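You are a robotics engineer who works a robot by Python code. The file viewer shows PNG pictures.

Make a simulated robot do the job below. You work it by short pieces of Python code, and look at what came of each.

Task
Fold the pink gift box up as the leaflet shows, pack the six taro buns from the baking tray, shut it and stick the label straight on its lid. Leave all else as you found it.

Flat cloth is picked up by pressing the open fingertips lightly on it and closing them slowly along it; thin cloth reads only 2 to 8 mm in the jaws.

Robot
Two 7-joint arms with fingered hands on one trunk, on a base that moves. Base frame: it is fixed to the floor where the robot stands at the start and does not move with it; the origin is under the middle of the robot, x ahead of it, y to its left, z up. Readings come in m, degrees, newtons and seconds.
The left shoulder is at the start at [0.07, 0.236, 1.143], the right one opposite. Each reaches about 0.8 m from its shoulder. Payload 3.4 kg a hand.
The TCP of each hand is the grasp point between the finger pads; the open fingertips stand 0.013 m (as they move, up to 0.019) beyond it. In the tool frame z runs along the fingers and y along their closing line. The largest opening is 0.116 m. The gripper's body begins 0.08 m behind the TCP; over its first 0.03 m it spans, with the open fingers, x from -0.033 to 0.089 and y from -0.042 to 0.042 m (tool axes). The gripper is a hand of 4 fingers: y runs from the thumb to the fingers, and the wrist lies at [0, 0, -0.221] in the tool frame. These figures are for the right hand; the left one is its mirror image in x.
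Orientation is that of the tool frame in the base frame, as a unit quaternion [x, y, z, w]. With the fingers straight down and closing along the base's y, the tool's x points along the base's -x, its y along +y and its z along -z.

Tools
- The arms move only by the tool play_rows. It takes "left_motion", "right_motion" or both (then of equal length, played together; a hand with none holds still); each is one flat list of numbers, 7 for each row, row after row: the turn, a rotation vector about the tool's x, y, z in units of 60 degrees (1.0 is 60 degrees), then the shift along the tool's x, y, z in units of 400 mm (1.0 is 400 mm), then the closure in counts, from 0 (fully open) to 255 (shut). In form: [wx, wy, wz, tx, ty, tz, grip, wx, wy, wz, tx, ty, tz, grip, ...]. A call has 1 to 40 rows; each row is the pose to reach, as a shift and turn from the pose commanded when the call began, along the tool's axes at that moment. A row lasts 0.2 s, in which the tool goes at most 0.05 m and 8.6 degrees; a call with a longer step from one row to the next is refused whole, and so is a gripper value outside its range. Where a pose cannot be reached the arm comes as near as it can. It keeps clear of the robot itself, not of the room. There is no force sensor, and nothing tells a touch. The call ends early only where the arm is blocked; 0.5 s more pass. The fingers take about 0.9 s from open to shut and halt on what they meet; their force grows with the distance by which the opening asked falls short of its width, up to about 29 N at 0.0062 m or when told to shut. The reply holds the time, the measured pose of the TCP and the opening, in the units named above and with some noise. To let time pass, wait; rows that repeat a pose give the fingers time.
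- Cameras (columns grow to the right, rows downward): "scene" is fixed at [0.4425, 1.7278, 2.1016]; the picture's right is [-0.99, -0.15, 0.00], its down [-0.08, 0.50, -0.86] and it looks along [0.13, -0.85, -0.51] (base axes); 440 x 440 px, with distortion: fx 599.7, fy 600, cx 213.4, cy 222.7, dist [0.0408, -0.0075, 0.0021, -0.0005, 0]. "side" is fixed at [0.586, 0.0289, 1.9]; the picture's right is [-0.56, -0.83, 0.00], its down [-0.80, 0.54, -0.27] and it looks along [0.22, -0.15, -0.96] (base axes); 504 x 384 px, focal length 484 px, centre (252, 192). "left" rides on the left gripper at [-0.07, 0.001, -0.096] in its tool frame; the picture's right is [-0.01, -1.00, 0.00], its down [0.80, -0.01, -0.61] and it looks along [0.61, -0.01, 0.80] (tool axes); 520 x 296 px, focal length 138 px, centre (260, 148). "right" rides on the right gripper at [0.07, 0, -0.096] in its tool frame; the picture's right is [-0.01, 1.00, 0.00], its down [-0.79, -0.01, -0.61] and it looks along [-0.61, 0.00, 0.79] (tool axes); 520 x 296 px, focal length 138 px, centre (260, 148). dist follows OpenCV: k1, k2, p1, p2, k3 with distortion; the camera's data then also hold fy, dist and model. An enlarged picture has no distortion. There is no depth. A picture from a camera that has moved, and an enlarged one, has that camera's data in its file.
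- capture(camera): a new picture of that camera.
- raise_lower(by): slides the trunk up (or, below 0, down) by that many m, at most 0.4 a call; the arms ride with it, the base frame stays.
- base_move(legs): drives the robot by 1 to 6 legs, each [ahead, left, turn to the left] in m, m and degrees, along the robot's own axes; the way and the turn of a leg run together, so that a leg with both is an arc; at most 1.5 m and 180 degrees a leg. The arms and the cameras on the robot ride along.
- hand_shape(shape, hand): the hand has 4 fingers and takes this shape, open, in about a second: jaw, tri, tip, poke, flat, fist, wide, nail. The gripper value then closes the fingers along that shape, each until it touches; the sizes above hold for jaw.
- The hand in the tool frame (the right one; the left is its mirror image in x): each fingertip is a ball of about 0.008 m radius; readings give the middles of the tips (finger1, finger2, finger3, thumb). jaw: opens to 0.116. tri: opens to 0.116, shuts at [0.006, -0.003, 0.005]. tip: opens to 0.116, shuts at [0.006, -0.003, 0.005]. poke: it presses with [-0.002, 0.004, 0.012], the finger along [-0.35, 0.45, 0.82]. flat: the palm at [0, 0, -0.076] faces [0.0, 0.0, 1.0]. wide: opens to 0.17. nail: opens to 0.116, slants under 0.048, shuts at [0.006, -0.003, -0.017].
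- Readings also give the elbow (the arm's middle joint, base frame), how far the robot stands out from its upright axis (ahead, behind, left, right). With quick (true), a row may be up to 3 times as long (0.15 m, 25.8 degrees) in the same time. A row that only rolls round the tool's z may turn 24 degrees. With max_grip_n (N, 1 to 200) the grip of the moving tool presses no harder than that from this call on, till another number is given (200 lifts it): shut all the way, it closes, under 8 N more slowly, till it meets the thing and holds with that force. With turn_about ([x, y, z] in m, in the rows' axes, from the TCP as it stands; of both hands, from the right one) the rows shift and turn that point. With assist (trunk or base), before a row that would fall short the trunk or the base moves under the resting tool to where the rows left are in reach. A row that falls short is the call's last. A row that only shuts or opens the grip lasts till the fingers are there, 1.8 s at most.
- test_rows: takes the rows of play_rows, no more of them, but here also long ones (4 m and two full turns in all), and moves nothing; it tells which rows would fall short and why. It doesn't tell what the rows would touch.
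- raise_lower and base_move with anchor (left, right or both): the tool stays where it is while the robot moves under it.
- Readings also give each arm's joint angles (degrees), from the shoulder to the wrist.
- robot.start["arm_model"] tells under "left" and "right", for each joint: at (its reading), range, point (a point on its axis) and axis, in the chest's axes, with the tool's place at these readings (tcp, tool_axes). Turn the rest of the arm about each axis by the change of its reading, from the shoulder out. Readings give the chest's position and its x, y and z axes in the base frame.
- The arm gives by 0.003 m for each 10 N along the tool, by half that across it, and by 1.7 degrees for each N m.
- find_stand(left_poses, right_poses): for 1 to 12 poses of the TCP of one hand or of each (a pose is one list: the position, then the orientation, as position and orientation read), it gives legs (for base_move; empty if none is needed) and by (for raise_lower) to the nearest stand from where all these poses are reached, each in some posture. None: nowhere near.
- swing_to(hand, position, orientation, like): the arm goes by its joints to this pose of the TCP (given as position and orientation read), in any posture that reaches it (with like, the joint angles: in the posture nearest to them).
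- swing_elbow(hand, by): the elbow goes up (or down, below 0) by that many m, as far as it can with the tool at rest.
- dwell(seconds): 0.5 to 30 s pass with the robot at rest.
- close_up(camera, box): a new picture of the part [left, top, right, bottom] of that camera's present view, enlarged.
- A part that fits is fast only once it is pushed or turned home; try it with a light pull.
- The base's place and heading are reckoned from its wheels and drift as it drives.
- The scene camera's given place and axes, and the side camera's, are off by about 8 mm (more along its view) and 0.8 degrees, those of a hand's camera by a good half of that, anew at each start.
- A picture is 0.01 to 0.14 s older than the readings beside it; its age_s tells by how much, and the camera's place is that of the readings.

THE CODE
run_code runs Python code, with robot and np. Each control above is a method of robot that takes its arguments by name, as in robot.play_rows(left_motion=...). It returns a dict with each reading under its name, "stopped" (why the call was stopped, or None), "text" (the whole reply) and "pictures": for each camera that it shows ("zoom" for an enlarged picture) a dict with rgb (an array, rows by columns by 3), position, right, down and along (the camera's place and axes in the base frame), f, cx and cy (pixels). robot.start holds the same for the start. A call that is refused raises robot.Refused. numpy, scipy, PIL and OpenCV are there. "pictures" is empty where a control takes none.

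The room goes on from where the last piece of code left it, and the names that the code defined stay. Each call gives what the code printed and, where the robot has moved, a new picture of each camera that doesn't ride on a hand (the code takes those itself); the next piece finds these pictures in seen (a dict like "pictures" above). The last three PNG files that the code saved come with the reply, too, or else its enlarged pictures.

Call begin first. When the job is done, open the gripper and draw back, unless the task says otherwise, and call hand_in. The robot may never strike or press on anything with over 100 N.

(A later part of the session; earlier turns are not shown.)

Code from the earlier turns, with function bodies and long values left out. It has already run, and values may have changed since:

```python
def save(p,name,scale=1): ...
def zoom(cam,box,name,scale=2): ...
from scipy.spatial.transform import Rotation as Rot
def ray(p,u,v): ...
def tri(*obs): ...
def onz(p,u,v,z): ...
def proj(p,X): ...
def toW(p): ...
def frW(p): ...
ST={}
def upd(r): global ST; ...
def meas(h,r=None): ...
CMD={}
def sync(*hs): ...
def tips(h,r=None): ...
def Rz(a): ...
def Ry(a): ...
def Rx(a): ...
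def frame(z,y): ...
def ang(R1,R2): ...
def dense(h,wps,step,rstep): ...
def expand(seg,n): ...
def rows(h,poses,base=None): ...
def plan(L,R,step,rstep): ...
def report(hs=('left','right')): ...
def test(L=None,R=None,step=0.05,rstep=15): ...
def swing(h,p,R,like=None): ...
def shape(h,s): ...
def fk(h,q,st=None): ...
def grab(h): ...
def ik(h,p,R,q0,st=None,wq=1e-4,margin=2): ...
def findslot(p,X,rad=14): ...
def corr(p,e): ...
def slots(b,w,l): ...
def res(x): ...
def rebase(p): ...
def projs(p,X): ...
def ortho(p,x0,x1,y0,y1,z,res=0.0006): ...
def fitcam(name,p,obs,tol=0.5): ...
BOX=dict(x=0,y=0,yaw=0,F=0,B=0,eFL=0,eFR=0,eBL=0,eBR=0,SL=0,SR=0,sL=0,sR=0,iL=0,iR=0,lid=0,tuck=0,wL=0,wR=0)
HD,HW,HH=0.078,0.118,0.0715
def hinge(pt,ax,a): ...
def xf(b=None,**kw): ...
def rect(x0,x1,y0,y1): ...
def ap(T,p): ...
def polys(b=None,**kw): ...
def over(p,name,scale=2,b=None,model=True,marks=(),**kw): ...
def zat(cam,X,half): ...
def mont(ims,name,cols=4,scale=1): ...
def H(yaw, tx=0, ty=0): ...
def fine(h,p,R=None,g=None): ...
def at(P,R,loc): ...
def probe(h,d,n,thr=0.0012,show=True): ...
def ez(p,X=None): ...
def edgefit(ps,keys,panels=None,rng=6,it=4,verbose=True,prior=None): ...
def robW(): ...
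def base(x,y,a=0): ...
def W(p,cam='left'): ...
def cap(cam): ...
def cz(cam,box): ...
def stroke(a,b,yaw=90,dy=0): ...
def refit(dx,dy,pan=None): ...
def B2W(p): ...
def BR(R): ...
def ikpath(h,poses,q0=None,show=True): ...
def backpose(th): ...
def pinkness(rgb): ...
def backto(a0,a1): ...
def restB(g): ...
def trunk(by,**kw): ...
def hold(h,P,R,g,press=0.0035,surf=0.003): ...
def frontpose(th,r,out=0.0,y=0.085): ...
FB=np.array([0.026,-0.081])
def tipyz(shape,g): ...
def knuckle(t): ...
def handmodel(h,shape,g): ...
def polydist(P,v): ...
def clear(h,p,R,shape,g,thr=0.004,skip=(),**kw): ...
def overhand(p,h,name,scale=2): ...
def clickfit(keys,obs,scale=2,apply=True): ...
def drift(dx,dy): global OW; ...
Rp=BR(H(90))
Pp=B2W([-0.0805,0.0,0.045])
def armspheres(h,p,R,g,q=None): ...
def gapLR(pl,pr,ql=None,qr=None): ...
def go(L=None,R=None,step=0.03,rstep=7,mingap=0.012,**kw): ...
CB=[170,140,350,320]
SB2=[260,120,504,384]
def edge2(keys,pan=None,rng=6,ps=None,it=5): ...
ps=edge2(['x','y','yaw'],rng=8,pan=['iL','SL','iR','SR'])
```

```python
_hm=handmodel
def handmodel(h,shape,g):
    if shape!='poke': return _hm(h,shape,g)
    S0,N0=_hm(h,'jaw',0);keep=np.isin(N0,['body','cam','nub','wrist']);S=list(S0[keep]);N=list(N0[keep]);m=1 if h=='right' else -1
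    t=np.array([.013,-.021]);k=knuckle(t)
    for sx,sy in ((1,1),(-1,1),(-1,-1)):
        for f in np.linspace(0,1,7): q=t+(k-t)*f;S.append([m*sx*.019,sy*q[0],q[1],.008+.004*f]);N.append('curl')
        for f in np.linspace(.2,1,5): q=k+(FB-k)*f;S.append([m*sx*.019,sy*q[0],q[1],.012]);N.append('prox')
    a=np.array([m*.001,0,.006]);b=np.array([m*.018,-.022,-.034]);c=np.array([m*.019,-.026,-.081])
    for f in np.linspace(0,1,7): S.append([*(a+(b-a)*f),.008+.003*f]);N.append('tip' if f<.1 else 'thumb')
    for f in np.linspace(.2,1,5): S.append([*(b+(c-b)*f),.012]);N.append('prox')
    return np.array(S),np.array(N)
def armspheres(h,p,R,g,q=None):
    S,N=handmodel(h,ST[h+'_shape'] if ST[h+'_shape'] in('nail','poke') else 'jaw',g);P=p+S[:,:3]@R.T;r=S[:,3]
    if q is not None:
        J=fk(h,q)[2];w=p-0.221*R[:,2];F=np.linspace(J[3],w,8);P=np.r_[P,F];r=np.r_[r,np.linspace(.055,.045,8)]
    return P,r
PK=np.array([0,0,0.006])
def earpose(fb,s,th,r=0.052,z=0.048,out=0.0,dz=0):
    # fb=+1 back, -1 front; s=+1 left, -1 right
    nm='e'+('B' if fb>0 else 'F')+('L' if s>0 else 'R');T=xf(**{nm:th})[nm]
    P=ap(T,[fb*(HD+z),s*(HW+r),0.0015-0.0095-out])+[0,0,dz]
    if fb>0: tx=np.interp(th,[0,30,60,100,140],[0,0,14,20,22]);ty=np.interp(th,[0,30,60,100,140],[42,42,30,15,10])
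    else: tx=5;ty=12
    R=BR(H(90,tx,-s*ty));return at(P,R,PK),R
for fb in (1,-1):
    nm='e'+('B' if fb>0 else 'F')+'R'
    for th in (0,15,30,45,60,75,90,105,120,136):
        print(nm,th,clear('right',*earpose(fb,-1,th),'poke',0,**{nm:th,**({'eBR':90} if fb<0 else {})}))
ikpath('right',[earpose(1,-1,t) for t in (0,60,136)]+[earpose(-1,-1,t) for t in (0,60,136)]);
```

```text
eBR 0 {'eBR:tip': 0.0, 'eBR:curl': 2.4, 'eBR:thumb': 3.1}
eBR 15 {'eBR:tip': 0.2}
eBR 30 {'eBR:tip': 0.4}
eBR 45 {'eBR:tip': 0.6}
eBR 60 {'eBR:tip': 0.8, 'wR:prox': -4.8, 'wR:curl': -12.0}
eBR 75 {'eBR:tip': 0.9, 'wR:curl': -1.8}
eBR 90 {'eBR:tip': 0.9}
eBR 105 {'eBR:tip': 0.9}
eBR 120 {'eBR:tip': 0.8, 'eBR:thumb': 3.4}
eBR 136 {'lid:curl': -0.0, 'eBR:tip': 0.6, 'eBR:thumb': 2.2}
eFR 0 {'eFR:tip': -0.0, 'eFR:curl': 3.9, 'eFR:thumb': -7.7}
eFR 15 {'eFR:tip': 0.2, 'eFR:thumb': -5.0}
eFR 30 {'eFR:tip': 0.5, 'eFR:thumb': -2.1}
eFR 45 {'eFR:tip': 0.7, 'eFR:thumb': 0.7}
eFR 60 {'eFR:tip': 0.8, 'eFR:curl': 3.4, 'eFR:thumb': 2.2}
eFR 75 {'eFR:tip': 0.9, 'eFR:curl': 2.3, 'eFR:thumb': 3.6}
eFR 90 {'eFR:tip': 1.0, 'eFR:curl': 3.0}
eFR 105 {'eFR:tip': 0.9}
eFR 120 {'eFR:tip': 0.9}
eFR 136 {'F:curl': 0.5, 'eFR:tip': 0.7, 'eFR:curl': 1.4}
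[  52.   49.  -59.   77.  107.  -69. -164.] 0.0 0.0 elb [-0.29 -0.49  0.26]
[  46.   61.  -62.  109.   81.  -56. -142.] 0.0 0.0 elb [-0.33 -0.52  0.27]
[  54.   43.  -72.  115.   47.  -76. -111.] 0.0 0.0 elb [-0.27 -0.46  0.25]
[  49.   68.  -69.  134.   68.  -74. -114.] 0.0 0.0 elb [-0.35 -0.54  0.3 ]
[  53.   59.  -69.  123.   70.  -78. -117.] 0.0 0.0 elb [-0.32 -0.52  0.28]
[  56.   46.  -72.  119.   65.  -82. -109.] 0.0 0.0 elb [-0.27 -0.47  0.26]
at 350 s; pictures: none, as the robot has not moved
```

```python
import itertools
def mincl(h,poses,shape,g,target,okparts=('tip',),**kw):
    S,N=handmodel(h,shape,g);P=np.concatenate([p+S[:,:3]@R.T for p,R in poses]);n=len(poses);r=np.tile(S[:,3],n);ok=np.tile(np.isin(N,okparts),n);near=np.tile(N=='thumb',n)
    D=np.where((P[:,0]>-.2)&(P[:,1]>-.297),P[:,2]-r+0.004,9)
    for k,v in polys(**kw).items():
        d=polydist(P,v)-r
        if k in target: d=np.where(ok,9,np.where(near,d+0.005,d))
        D=np.minimum(D,d)
    return D.reshape(n,-1).min(1)
def dpplan(h,ths,posefn,grid,nom,target,statefn,shape='poke',g=0,cap_=0.008,ws=2e-4,okparts=('tip',)):
    G=np.array(grid,float);C=[];CL=[]
    for th in ths:
        c=mincl(h,[posefn(th,o) for o in G],shape,g,target,okparts,**statefn(th));CL.append(c);C.append((np.maximum(0,cap_-c)*1000)**2*0.2+(((G-nom)/30)**2).sum(1)*0.3)
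    Tm=((G[:,None]-G[None])**2).sum(-1)*ws*10;acc=C[0];bp=[]
    for c in C[1:]: M=acc[:,None]+Tm;bp.append(M.argmin(0));acc=M.min(0)+c
    i=acc.argmin();idx=[i]
    for b in bp[::-1]: i=b[i];idx.append(i)
    idx=idx[::-1];O=G[idx];print([(t,o.tolist(),round(c[i]*1000)) for t,o,c,i in zip(ths,O,CL,idx)])
    return lambda th: np.array([np.interp(th,ths,O[:,j]) for j in range(O.shape[1])])
def earpose(fb,s,th,o,r=0.052,z=0.048,out=0.0,dz=0):
    nm='e'+('B' if fb>0 else 'F')+('L' if s>0 else 'R');T=xf(**{nm:th})[nm]
    P=ap(T,[fb*(HD+z),s*(HW+r),0.0015-0.0095-out])+[0,0,dz];R=BR(H(90+s*o[0],o[1],-s*o[2]));return at(P,R,PK),R
THS=[0,15,30,45,60,75,90,105,120,138]
grid=list(itertools.product(range(-30,61,15),range(-10,41,10),range(0,51,10)))
oB=dpplan('right',THS,lambda th,o:earpose(1,-1,th,o),grid,[15,10,20],['eBR'],lambda th:dict(eBR=th))
oF=dpplan('right',THS,lambda th,o:earpose(-1,-1,th,o),grid,[15,5,15],['eFR'],lambda th:dict(eFR=th,eBR=90))
ikpath('right',[earpose(1,-1,t,oB(t)) for t in (0,60,136)]+[earpose(-1,-1,t,oF(t)) for t in (0,60,136)]);
```

```text
[(0, [-30.0, 0.0, 30.0], 6), (15, [-15.0, 0.0, 30.0], 8), (30, [0.0, 0.0, 30.0], 8), (45, [15.0, 10.0, 30.0], 8), (60, [15.0, 20.0, 40.0], 8), (75, [15.0, 30.0, 30.0], 9), (90, [15.0, 30.0, 30.0], 10), (105, [15.0, 30.0, 30.0], 12), (120, [15.0, 30.0, 30.0], 11), (138, [15.0, 40.0, 30.0], 10)]
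[(0, [30.0, 40.0, 10.0], 7), (15, [30.0, 30.0, 10.0], 8), (30, [30.0, 20.0, 20.0], 8), (45, [15.0, 10.0, 30.0], 8), (60, [15.0, 0.0, 30.0], 9), (75, [15.0, 0.0, 30.0], 9), (90, [15.0, 0.0, 30.0], 8), (105, [15.0, 0.0, 30.0], 8), (120, [15.0, -10.0, 20.0], 9), (138, [0.0, -10.0, 20.0], 8)]
[  60.   50.  -69.   88.   90.  -68. -170.] 0.003 7.8 elb [-0.28 -0.49  0.28]
[  47.   67.  -68.  109.   95.  -40. -144.] 0.0 0.0 elb [-0.35 -0.54  0.29]
[  30.   56.  -58.  122.   35.  -44. -107.] 0.0 0.0 elb [-0.35 -0.51  0.23]
[ 106.   57. -140.  142.   36.  -57.  -48.] 0.022 15.1 elb [-0.29 -0.52  0.4 ]
[  93.   67. -117.  117.  104.  -45. -123.] 0.0 0.0 elb [-0.32 -0.54  0.37]
[  94.   45. -114.  107.  107.  -56. -121.] 0.0 0.0 elb [-0.24 -0.47  0.37]
at 350 s; pictures: none, as the robot has not moved
```

```python
gB=list(itertools.product(range(0,76,15),range(-10,31,10),range(0,51,10)))
gF=list(itertools.product(range(0,121,15),range(-20,16,10),range(0,41,10)))
oB=dpplan('right',THS,lambda th,o:earpose(1,-1,th,o),gB,[20,10,20],['eBR'],lambda th:dict(eBR=th))
oF=dpplan('right',THS,lambda th,o:earpose(-1,-1,th,o),gF,[30,0,15],['eFR'],lambda th:dict(eFR=th,eBR=90))
ikpath('right',[earpose(1,-1,t,oB(t)) for t in (0,60,136)]+[earpose(-1,-1,t,oF(t)) for t in (0,60,136)]);
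go(L=[([-0.13,0.15,0.14],H(90),130),(B2W([-0.005,0.045,0.12]),BR(H(90)))],quiet=True)
hold('left',B2W([-0.005,0.045,0]),BR(H(90)),130,press=0.006)
shape('right','poke')
P,Rr=earpose(1,-1,0,oB(0),out=0.012)
go(R=[(P+[0,-0.06,0.06],Rr)],quiet=True);fine('right',P+[0,-0.04,0.02],Rr);go(R=[(P,Rr)],step=0.015);print(tips('right')[3],P+Rr@PK)
over(cap('right'),'a.png');over(cap('left'),'b.png')
```

```text
[(0, [15.0, 0.0, 30.0], 5), (15, [15.0, -10.0, 30.0], 6), (30, [15.0, 0.0, 40.0], 7), (45, [15.0, 10.0, 40.0], 10), (60, [15.0, 20.0, 40.0], 8), (75, [15.0, 30.0, 30.0], 9), (90, [15.0, 30.0, 30.0], 10), (105, [15.0, 30.0, 30.0], 12), (120, [15.0, 30.0, 30.0], 11), (138, [0.0, 30.0, 30.0], 8)]
[(0, [60.0, 10.0, 20.0], 7), (15, [45.0, 10.0, 20.0], 7), (30, [30.0, 10.0, 20.0], 7), (45, [30.0, 0.0, 30.0], 9), (60, [30.0, 0.0, 30.0], 9), (75, [30.0, 0.0, 30.0], 9), (90, [30.0, -10.0, 20.0], 8), (105, [30.0, -10.0, 20.0], 8), (120, [15.0, -10.0, 20.0], 9), (138, [15.0, -20.0, 20.0], 8)]
[  59.   48.  -66.   82.   97.  -71. -138.] 0.0 0.0 elb [-0.28 -0.48  0.28]
[  44.   67.  -65.  109.   95.  -40. -143.] 0.0 0.0 elb [-0.35 -0.54  0.28]
[  42.   56.  -65.  119.   50.  -47. -122.] 0.0 0.0 elb [-0.33 -0.51  0.25]
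[ 38.  76. -61. 137.  67. -61. -59.] 0.0 0.0 elb [-0.39 -0.56  0.31]
[  41.   65.  -57.  117.   88.  -64. -106.] 0.0 0.0 elb [-0.35 -0.54  0.28]
[  55.   40.  -65.   97.   91.  -87. -108.] 0.0 0.0 elb [-0.26 -0.45  0.25]
left p [-0.0824 -0.0228  0.0164] err mm [-1.3  0.1  6.3] rot 0.2 gap 0.056 q [94.4, 15.9, -119.7, 91.5, -86.0, 61.4, 70.7] elb [-0.19  0.23  0.38]
[0.0122 0.0126 0.012  0.0125]
right p [ 0.0149 -0.2447  0.0509] err mm [-0.3  0.4 -3.3] rot 0.2 gap 0.0 q [62.4, 47.0, -71.0, 78.4, 98.9, -69.8, -139.1] elb [-0.26 -0.48  0.28]
[ 0.0146 -0.243   0.0447] [ 0.0153 -0.2422  0.049 ]
at 365 s; pictures: scene, side, a.png, b.png
```

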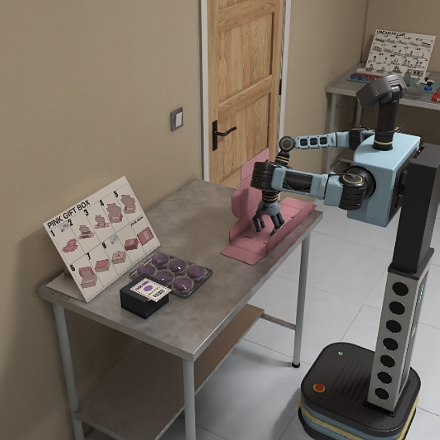

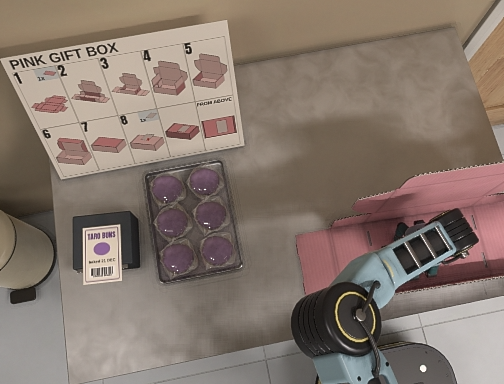

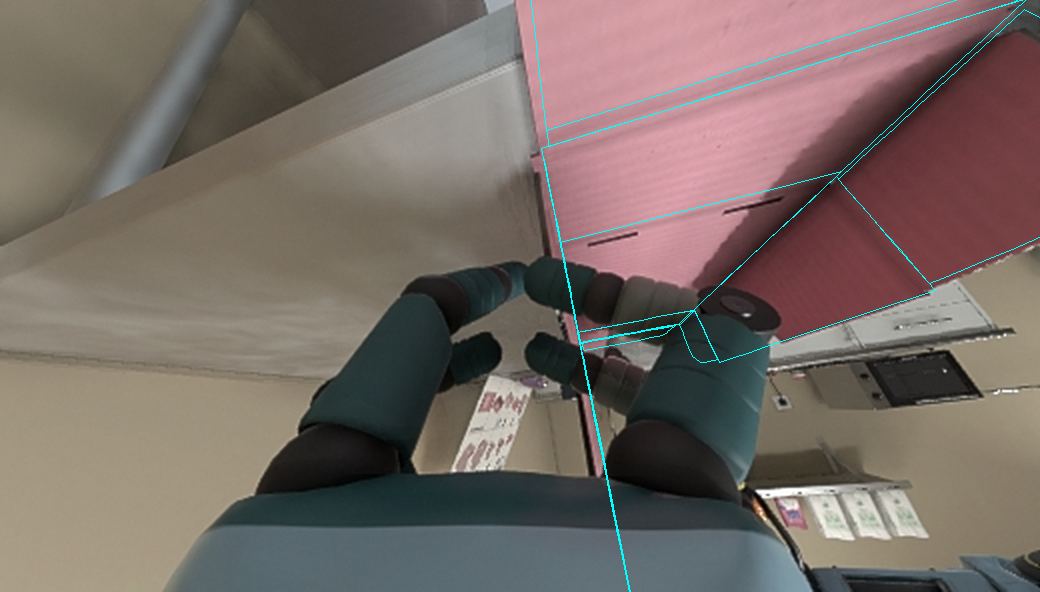

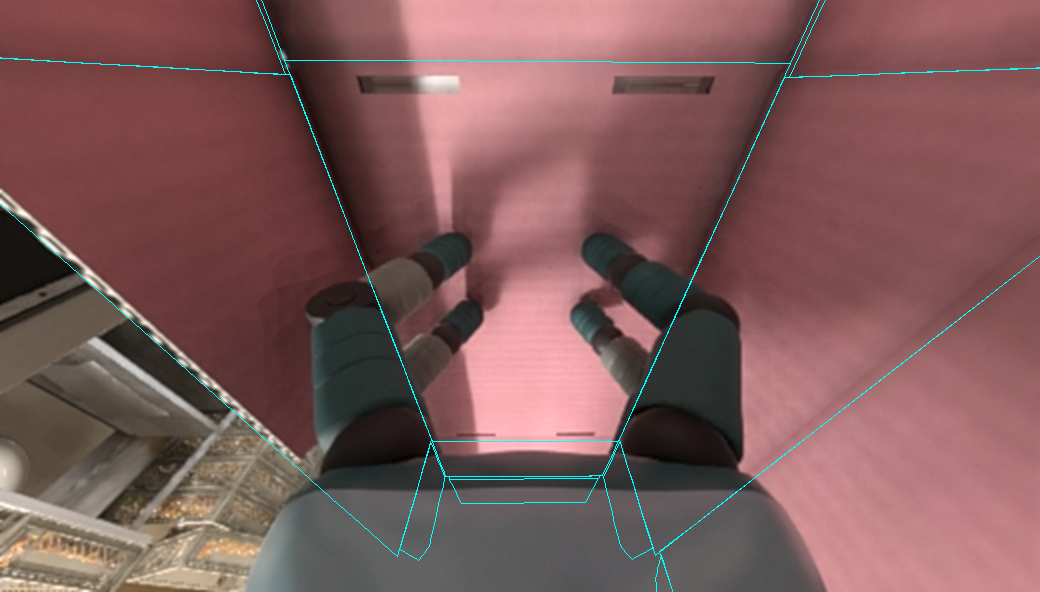

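```python
def fine(h,p,R=None,g=None,gain=0.7):
    upd(robot.dwell(seconds=0.5));m=meas(h);c=CMD[h];CMD[h]=(c[0]+gain*(m[0]-c[0]),c[1]@Rot.from_rotvec(gain*Rot.from_matrix(c[1].T@m[1]).as_rotvec()).as_matrix())
    go(**{h[0].upper():[(p,R,g)]},step=0.015,quiet=True)
go(R=[earpose(1,-1,t,oB(t),dz=0.001) for t in range(0,91,6)],step=0.012)
over(cap('right'),'a.png',eBR=90);over(cz('scene',CB),'b.png',eBR=90)
```

```text
right p [-0.0582 -0.2003  0.053 ] err mm [ 0.8 -0.8 -3.3] rot 0.2 gap 0.0 q [45.3, 65.8, -70.7, 122.1, 54.0, -40.2, -109.9] elb [-0.35 -0.54  0.28]
at 369 s; pictures: scene, side, a.png, b.png
```

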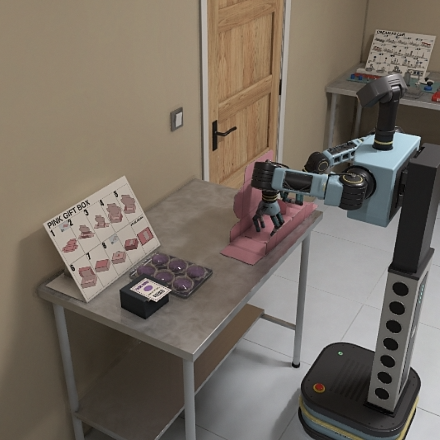

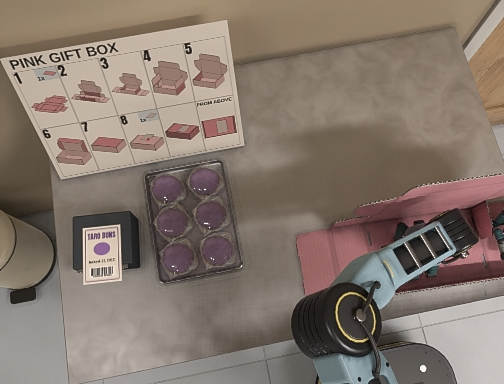

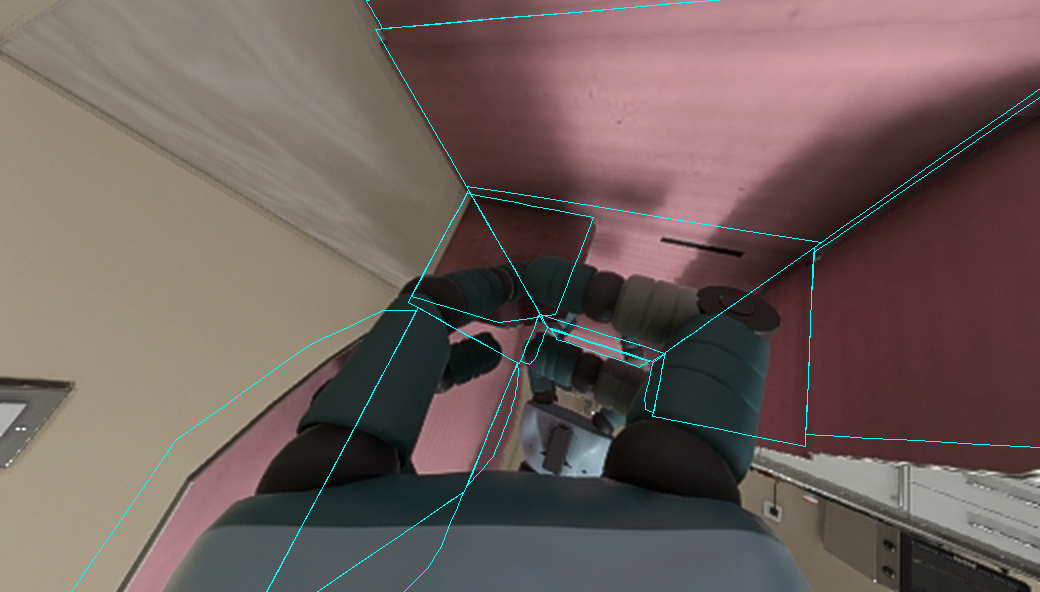

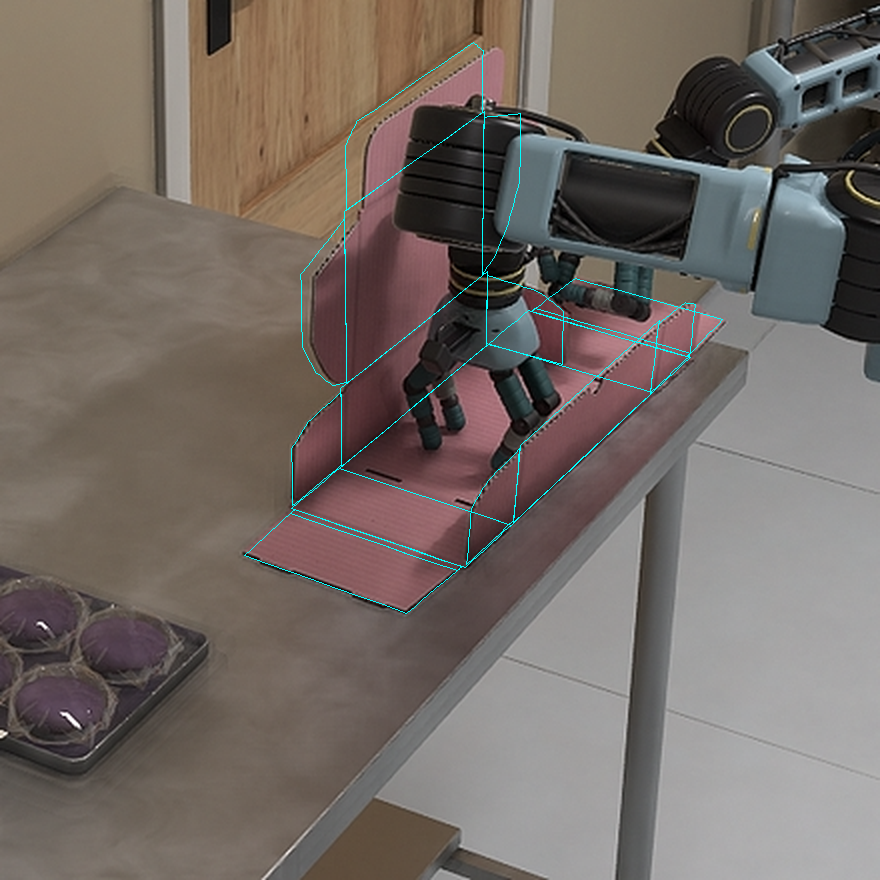

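```python
BOX['B']=91
go(R=[earpose(1,-1,t,oB(t),dz=0.002) for t in list(range(96,133,6))+[135]],step=0.012)
over(cap('right'),'a.png',eBR=135)
go(R=[earpose(1,-1,t,oB(max(t,80)),dz=0.002) for t in range(126,77,-8)],step=0.015,quiet=True)
P,Rr=CMD['right'];go(R=[(P+[-0.015,-0.03,0.05],None)],quiet=True)
BOX.update(eBR=88)
over(cap('right'),'b.png');over(cap('left'),'c.png')
```

```text
right p [-0.0513 -0.1602  0.0536] err mm [-0.5  0.  -1.7] rot 0.2 gap 0.0 q [48.1, 58.1, -73.1, 120.0, 48.4, -44.0, -116.3] elb [-0.32 -0.52  0.27]
at 374 s; pictures: scene, side, a.png, b.png, c.png
```

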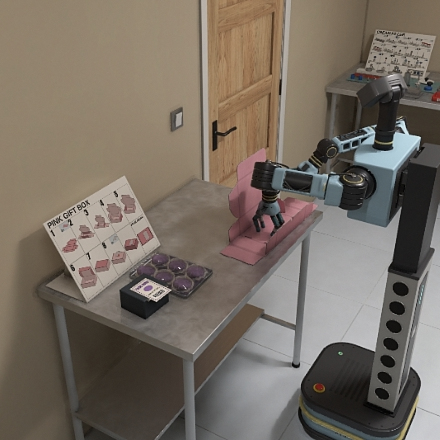

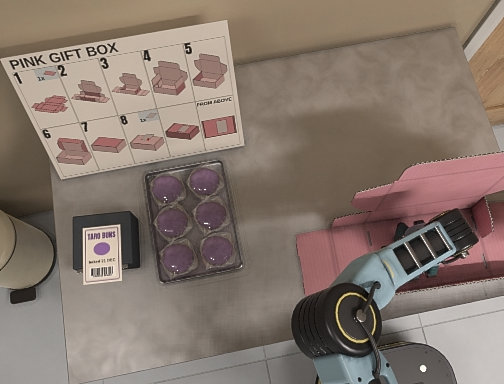

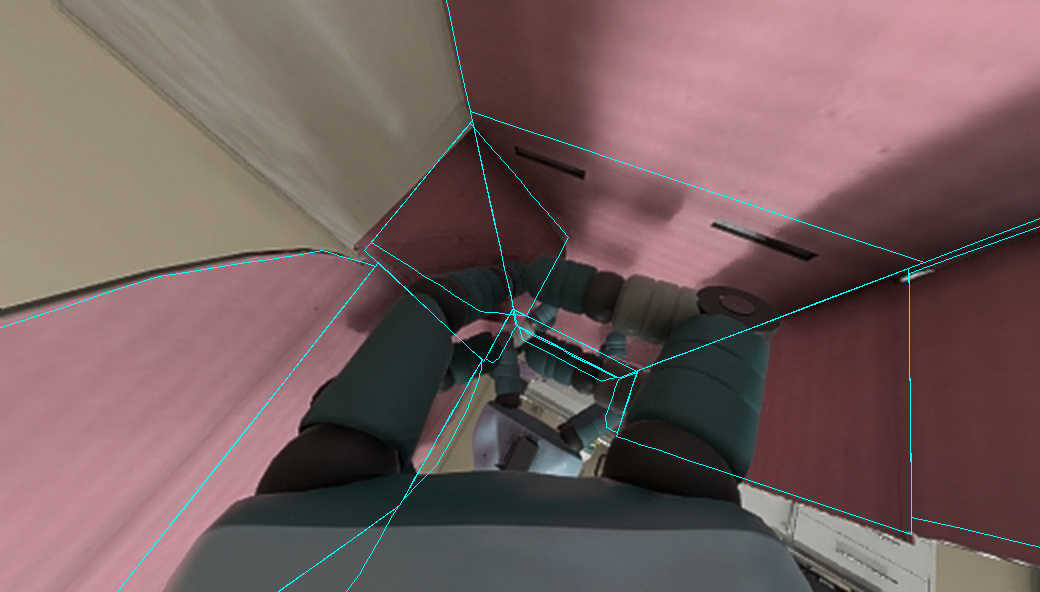

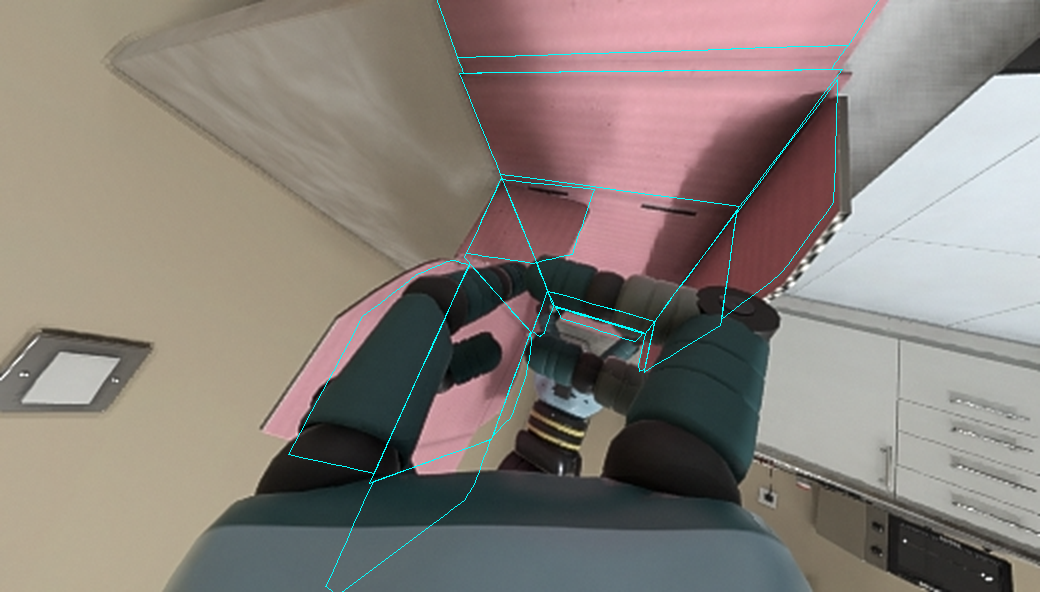

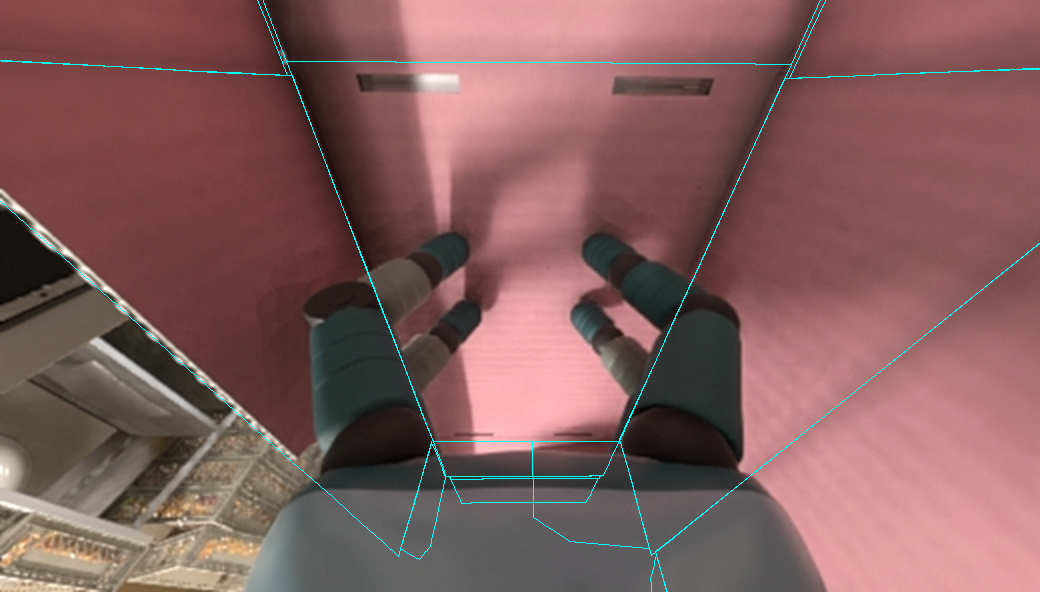

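```python
a=cap('right');p=cz('scene',CB)
edgefit([p],['B'],panels=['lid','tuck','wL','eBL'],rng=14,it=8)
b=clickfit(['eBR'],[(a,'eBR',(.080,-.191),(590,205))])
over(p,'a.png');over(a,'b.png')
P,Rr=earpose(-1,-1,0,oF(0),out=0.012)
go(R=[(CMD['right'][0]+[-0.04,-0.03,0.02],None),(P+[0,0,0.07],Rr)],quiet=True);fine('right',P+[0,0,0.04],Rr);go(R=[(P,Rr)],step=0.015)
go(R=[earpose(-1,-1,t,oF(t),dz=0.001) for t in list(range(0,127,6))+[131]],step=0.012)
go(R=[earpose(-1,-1,t,oF(max(t,80)),dz=0.002) for t in range(124,75,-8)],step=0.015,quiet=True)
go(R=[(CMD['right'][0]+[0,-0.02,0.05],None),(B2W([0,-0.15,0.10]),BR(H(90,0,10)))],quiet=True)
BOX['eFR']=88;a=cap('right');over(a,'c.png')
```

```text
{'B': 84.854} n [180] med 1.42
{'eBR': 93.5099} [0.6 0. ]
right p [-0.1883 -0.2358  0.0538] err mm [-0.6 -0.3 -0.3] rot 0.5 gap 0.0 q [42.0, 78.8, -67.9, 140.5, 64.6, -58.3, -56.5] elb [-0.39 -0.56  0.32]
right p [-0.1169 -0.1576  0.059 ] err mm [-1.9  2.   1.2] rot 0.4 gap 0.0 q [59.9, 44.0, -72.4, 101.4, 92.3, -81.4, -107.0] elb [-0.26 -0.47  0.27]
at 390 s; pictures: scene, side, a.png, b.png, c.png
```

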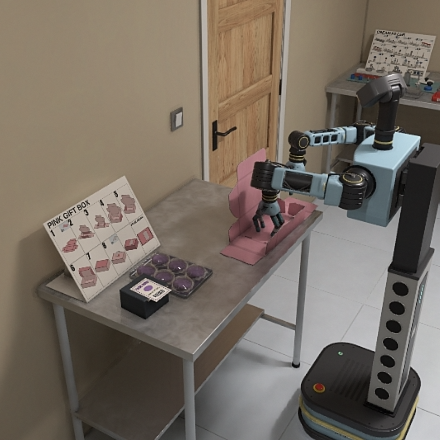

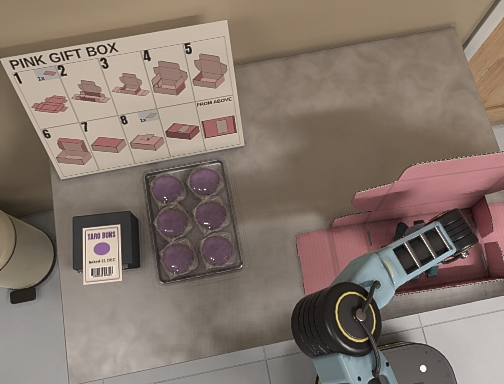

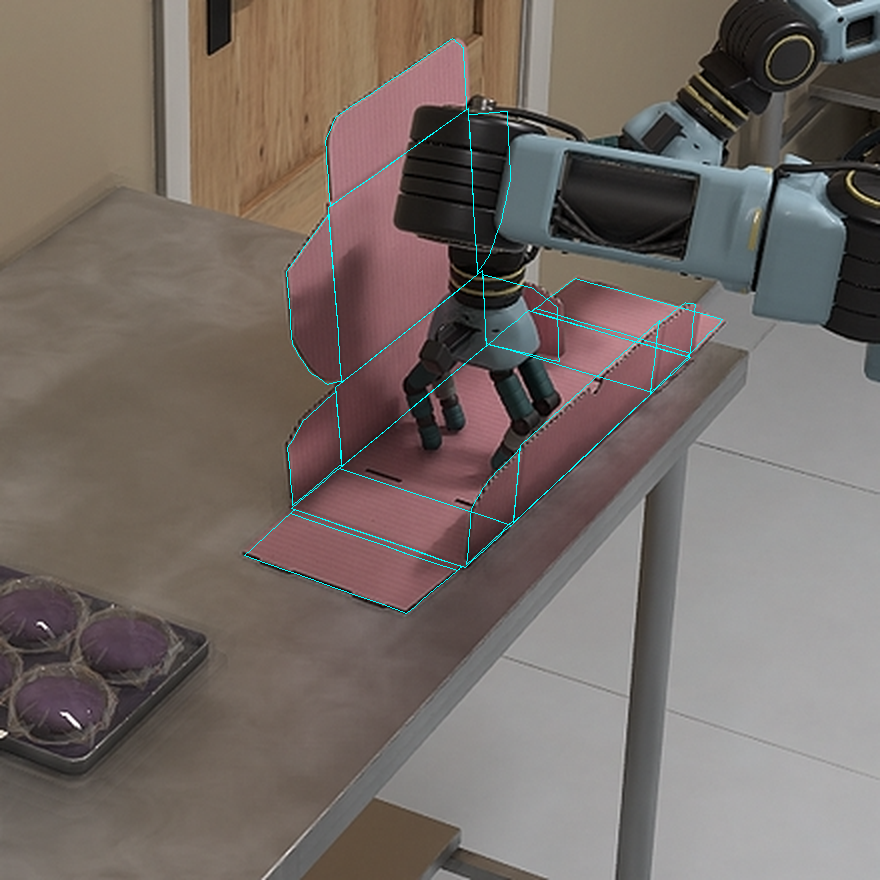

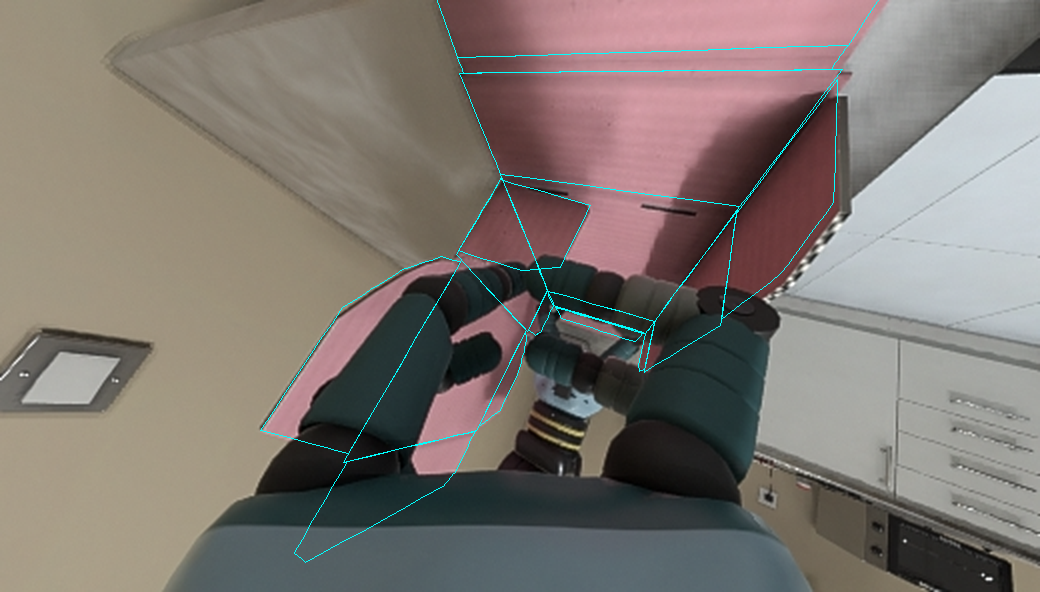

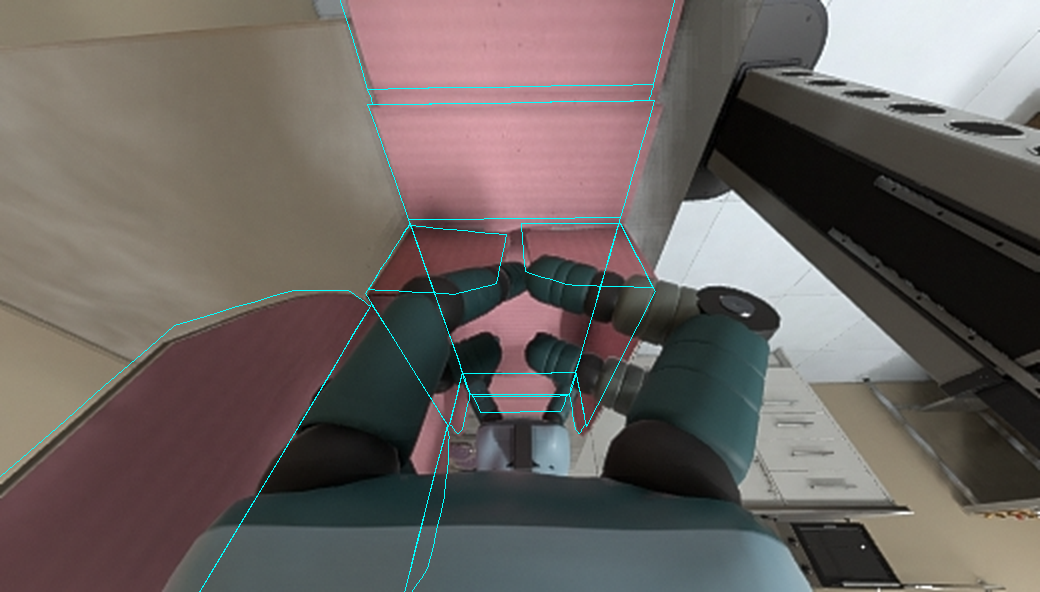

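```python
go(L=[(CMD['left'][0]+[0,0,0.015],None),(CMD['left'][0]+[-0.01,0,0.11],None),(B2W([-0.03,0.27,0.13]),H(90,0,-15))],step=0.025,quiet=True)
go(R=[(B2W([-0.03,-0.15,0.13]),BR(H(90)))],quiet=True)
shape('right','jaw');shape('left','poke')
go(R=[(None,None,130),(B2W([-0.005,-0.04,0.12]),BR(H(90)))],quiet=True)
hold('right',B2W([-0.005,-0.04,0]),BR(H(90)),130,press=0.006)
ps=edge2(['x','y','yaw','B','F'],rng=4,pan=['iL','SL','lid','tuck','wL','eBL','eFL']);over(ps[0],'a.png');over(ps[1],'b.png')
P,Rr=earpose(1,1,0,oB(0),out=0.012)
test(L=[(P+[0,0.06,0.06],Rr),(P,Rr)]+[earpose(1,1,t,oB(t)) for t in (30,60,90,135)])
test(L=[earpose(-1,1,t,oF(t)) for t in (0,30,60,90,135)])
```

```text
right p [-0.0847 -0.1073  0.0168] err mm [-0.1  0.4  6.2] rot 0.1 gap 0.0554 q [65.0, 24.3, -83.9, 94.4, 66.8, -87.2, -107.7] elb [-0.22 -0.38  0.27]
[0.0124 0.0127 0.0108 0.0127]
{'x': -0.0809, 'y': -0.0668, 'yaw': -3.5423, 'B': 84.5355, 'F': 85.2721} n [89, 158] med 0.46
every row is in reach
left fingertips at the last pose, as now bent (base frame): [[0.592, -0.283, 0.917], [0.57, -0.308, 0.934], [0.59, -0.317, 0.946], [0.596, -0.316, 0.91]]
every row is in reach
left fingertips at the last pose, as now bent (base frame): [[0.528, -0.257, 0.935], [0.524, -0.293, 0.944], [0.547, -0.298, 0.935], [0.526, -0.28, 0.911]]
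at 406 s; pictures: scene, side, a.png, b.png
```

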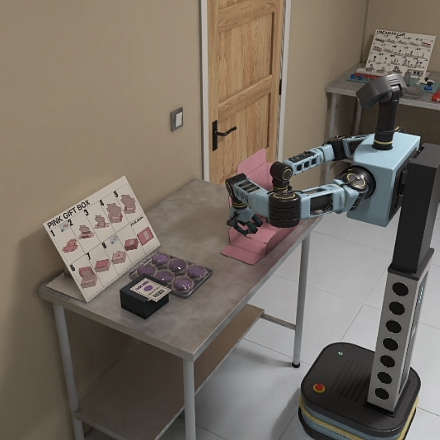

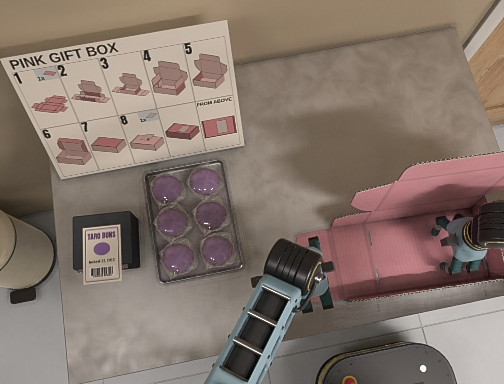

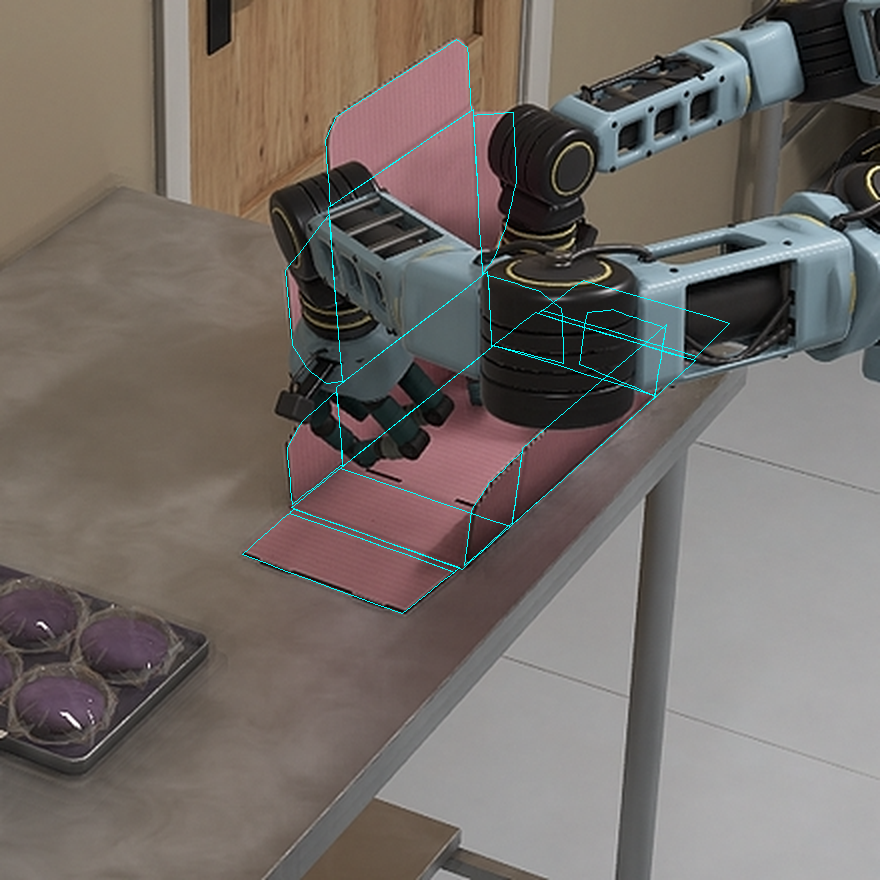

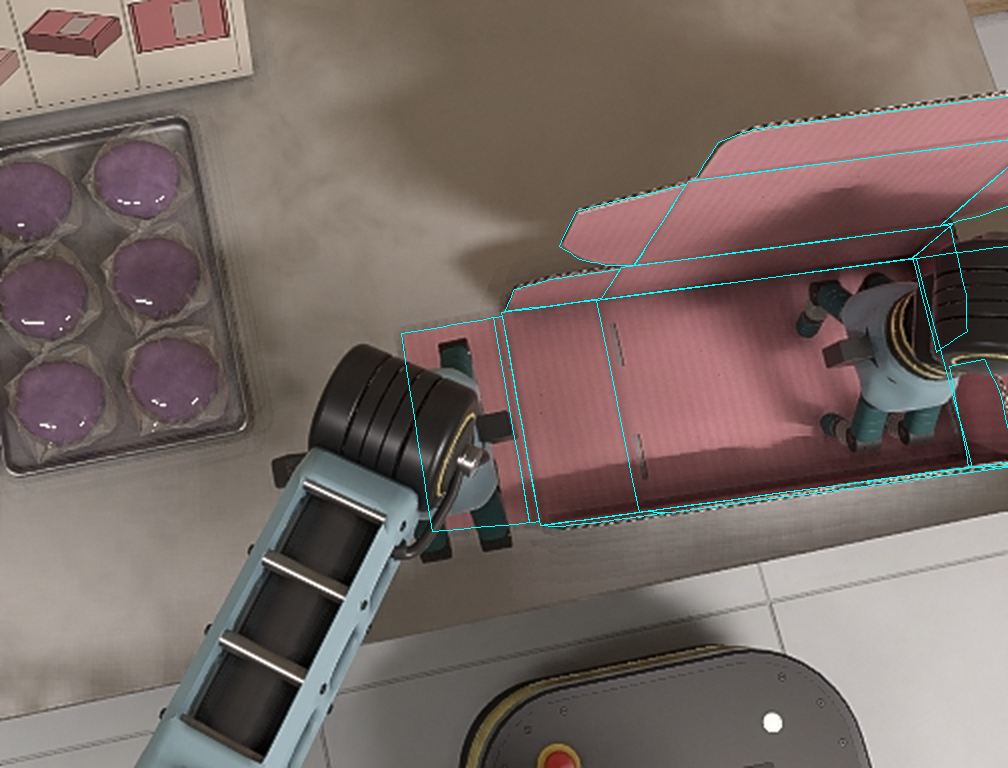

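```python
P,Rr=earpose(1,1,0,oB(0),out=0.012)
go(L=[(P+[0,0.06,0.06],Rr)],quiet=True);fine('left',P+[0,0.04,0.02],Rr);go(L=[(P,Rr)],step=0.015)
go(L=[earpose(1,1,t,oB(t),dz=0.001) for t in range(0,31,6)],step=0.012,quiet=True)
BOX['B']=89
go(L=[earpose(1,1,t,oB(t),dz=0.001) for t in list(range(36,127,6))+[133]],step=0.012)
over(cap('left'),'a.png',eBL=133)
go(L=[earpose(1,1,t,oB(max(t,80)),dz=0.002) for t in range(126,77,-8)],step=0.015,quiet=True)
go(L=[(CMD['left'][0]+[-0.015,0.03,0.05],None)],quiet=True)
BOX.update(eBL=90,B=85)
over(cz('side',SB2),'b.png')
P,Rr=earpose(-1,1,0,oF(0),out=0.012)
go(L=[(CMD['left'][0]+[-0.04,0.03,0.02],None),(P+[0,0,0.07],Rr)],quiet=True);fine('left',P+[0,0,0.04],Rr);go(L=[(P,Rr)],step=0.015)
go(L=[earpose(-1,1,t,oF(t),dz=0.001) for t in range(0,31,6)],step=0.012,quiet=True)
BOX['F']=88
go(L=[earpose(-1,1,t,oF(t),dz=0.001) for t in list(range(36,127,6))+[132]],step=0.012)
go(L=[earpose(-1,1,t,oF(max(t,80)),dz=0.002) for t in range(124,75,-8)],step=0.015,quiet=True)
go(L=[(CMD['left'][0]+[0,0.02,0.05],None),([-0.18,0.36,0.15],H(90,0,-10))],quiet=True)
BOX['eFL']=89;over(cz('side',[300,170,504,325]),'c.png')
```

```text
left p [0.0336 0.0986 0.0548] err mm [-0.  -0.9  2.3] rot 0.4 gap 0.0 q [87.3, 37.5, -109.8, 67.4, -51.8, 59.3, 26.0] elb [-0.23  0.32  0.35]
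left p [-0.0439  0.0232  0.0541] err mm [-0.4 -0.4 -1.7] rot 0.4 gap 0.0 q [89.7, 52.0, -117.6, 114.7, -122.0, 25.2, 72.2] elb [-0.27  0.37  0.36]
left p [-0.1743  0.1116  0.052 ] err mm [ 0.2  0.2 -1.1] rot 0.2 gap 0.0 q [91.2, 73.8, -117.5, 134.3, -106.3, 49.1, 116.5] elb [-0.36  0.43  0.37]
left p [-0.1088  0.0271  0.059 ] err mm [-0.6 -0.3  1.5] rot 0.3 gap 0.0 q [90.1, 37.7, -110.3, 94.7, -64.3, 65.1, 60.6] elb [-0.23  0.32  0.37]
at 437 s; pictures: scene, side, a.png, b.png, c.png
```

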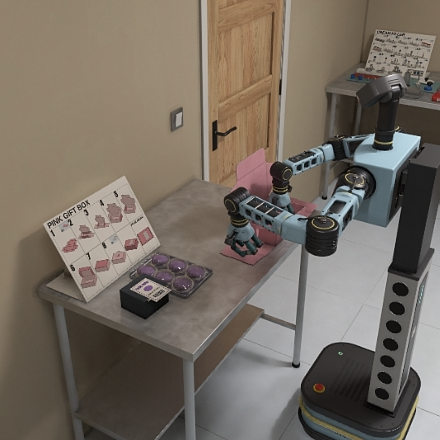

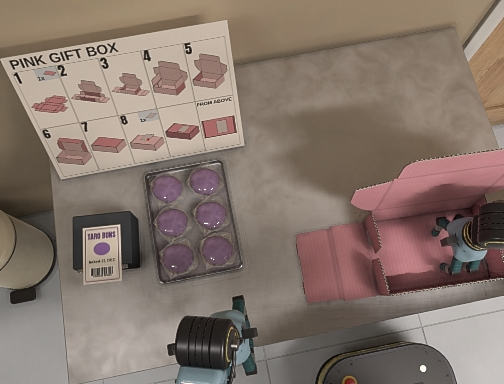

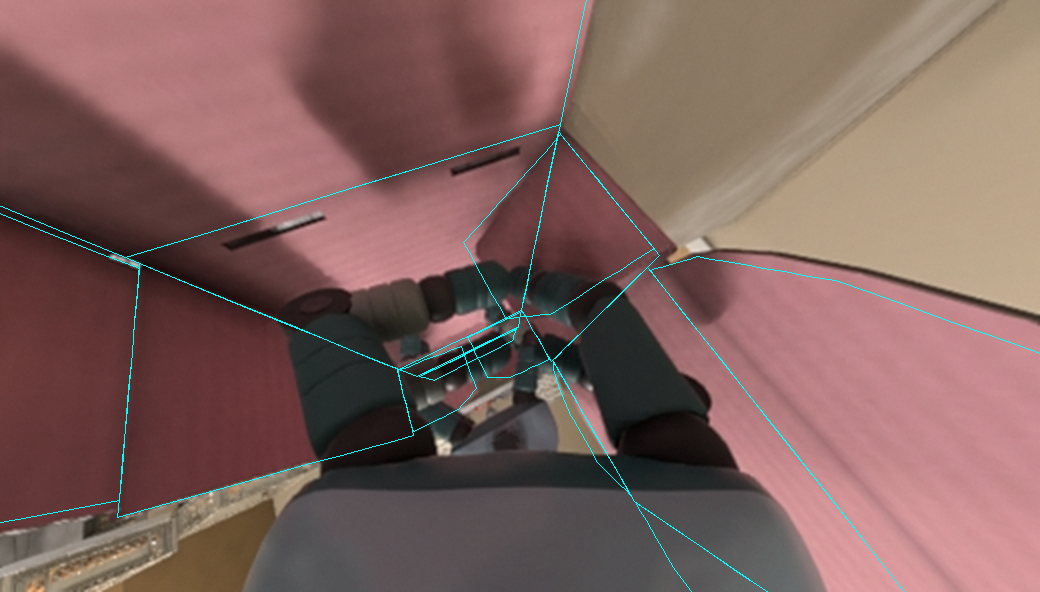

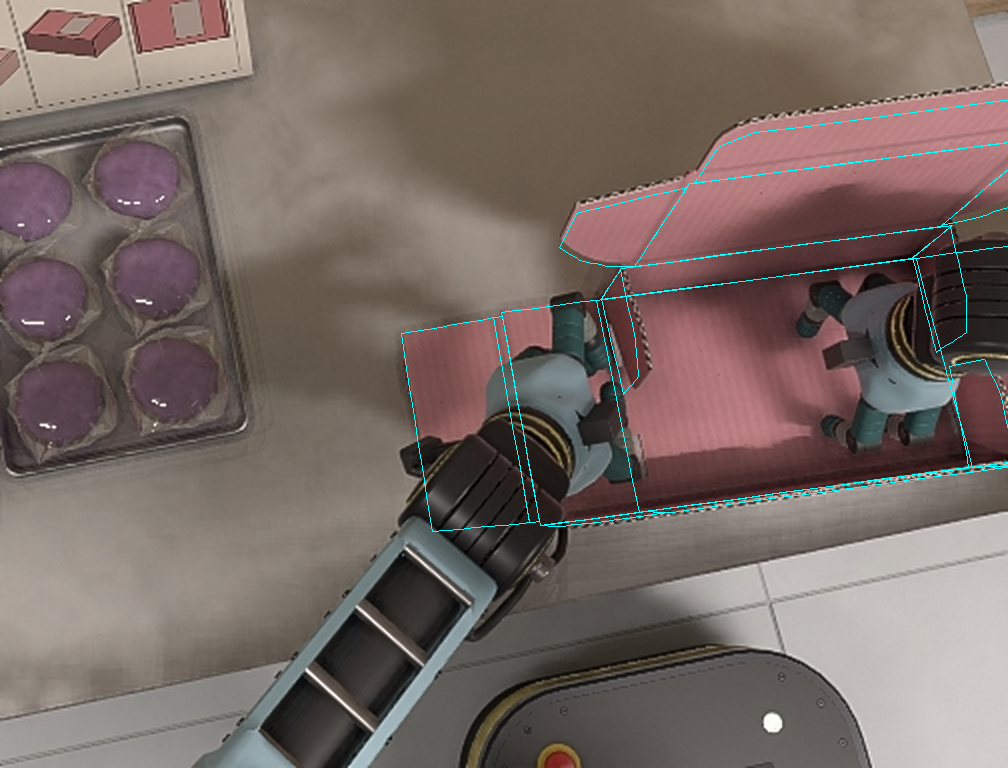

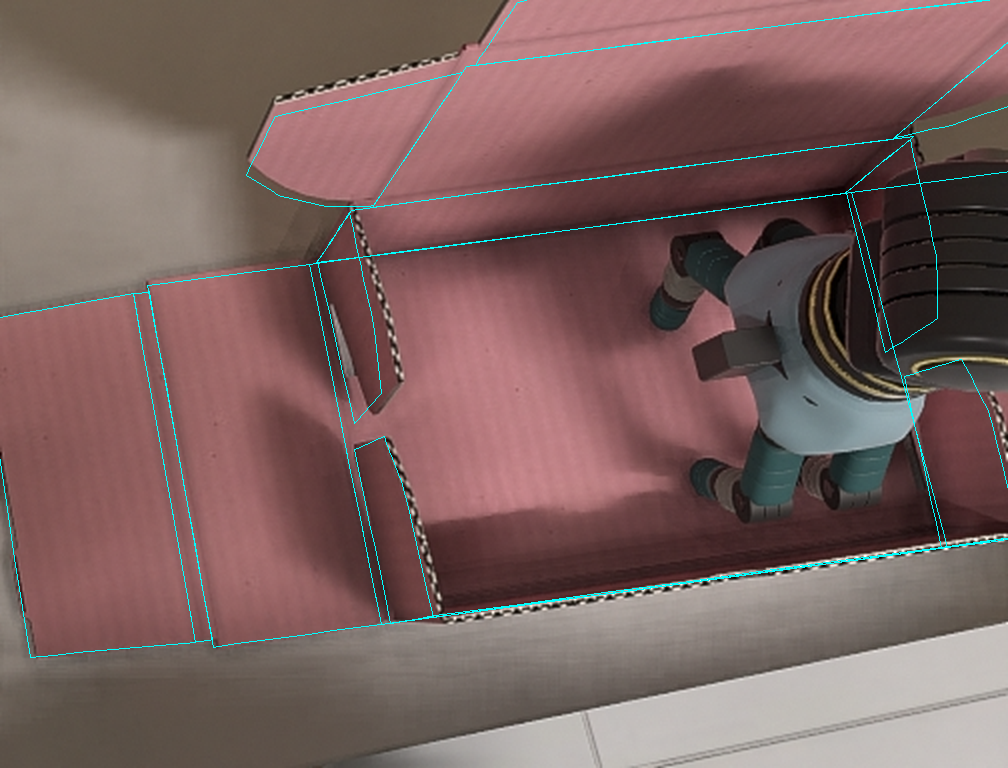

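```python
a=cz('side',[300,170,504,325])
clickfit(['eBL','eFL','B','F'],[(a,'eBL',(.131,.191),(402,380)),(a,'eBL',(.080,.191),(376,413)),(a,'eFL',(-.131,.191),(389,438)),(a,'eFL',(-.080,.191),(355,449)),(a,'wL',(.274,.1725),(275,100)),(a,'F',(-.1494,.118),(441,620))])
def earin(fb,s,th,o,**k): return earpose(fb,s,th,o,out=-0.019-k.pop('gap',0),**k)
o=[0,15,10]
for th in (110,97,80): print(clear('left',*earin(1,1,th,o),'poke',0,eBL=min(th,BOX['eBL'])))
P,Rr=earin(1,1,BOX['eBL'],o,gap=0.012)
go(L=[(P+[-0.03,0.08,0.09],Rr),(P+[0,0,0.06],Rr)],quiet=True);fine('left',P+[0,0,0.04],Rr);go(L=[(P,Rr)],step=0.015,quiet=True)
go(L=[earin(1,1,t,o) for t in (97,90,85,80)],step=0.008)
go(L=[(P,Rr),(P+[-0.01,0,0.06],Rr),([-0.18,0.36,0.15],H(90,0,-10))],quiet=True)
over(cz('side',[300,170,504,325]),'a.png',eBL=90)
```

```text
{'eBL': 97.244, 'eFL': 89.4583, 'B': 82.9906, 'F': 86.5209} [ 1.3  2.9  0.7  4.8 -1.6  0.7  1.9  0.5 -3.9 -0.6 -4.6  0.6]
{'lid:curl': 1.1, 'eBL:thumb': -1.9, 'eBL:curl': -0.6}
{'eBL:tip': -1.0, 'eBL:thumb': -9.5}
{'eBL:tip': -1.0, 'eBL:thumb': -10.1}
left p [-0.0396  0.0496  0.0612] err mm [ 4.2 -0.3 -0.1] rot 0.3 gap 0.0 q [89.4, 43.5, -107.2, 108.3, -105.9, 57.6, 64.3] elb [-0.25  0.34  0.36]
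at 449 s; pictures: scene, side, a.png
```

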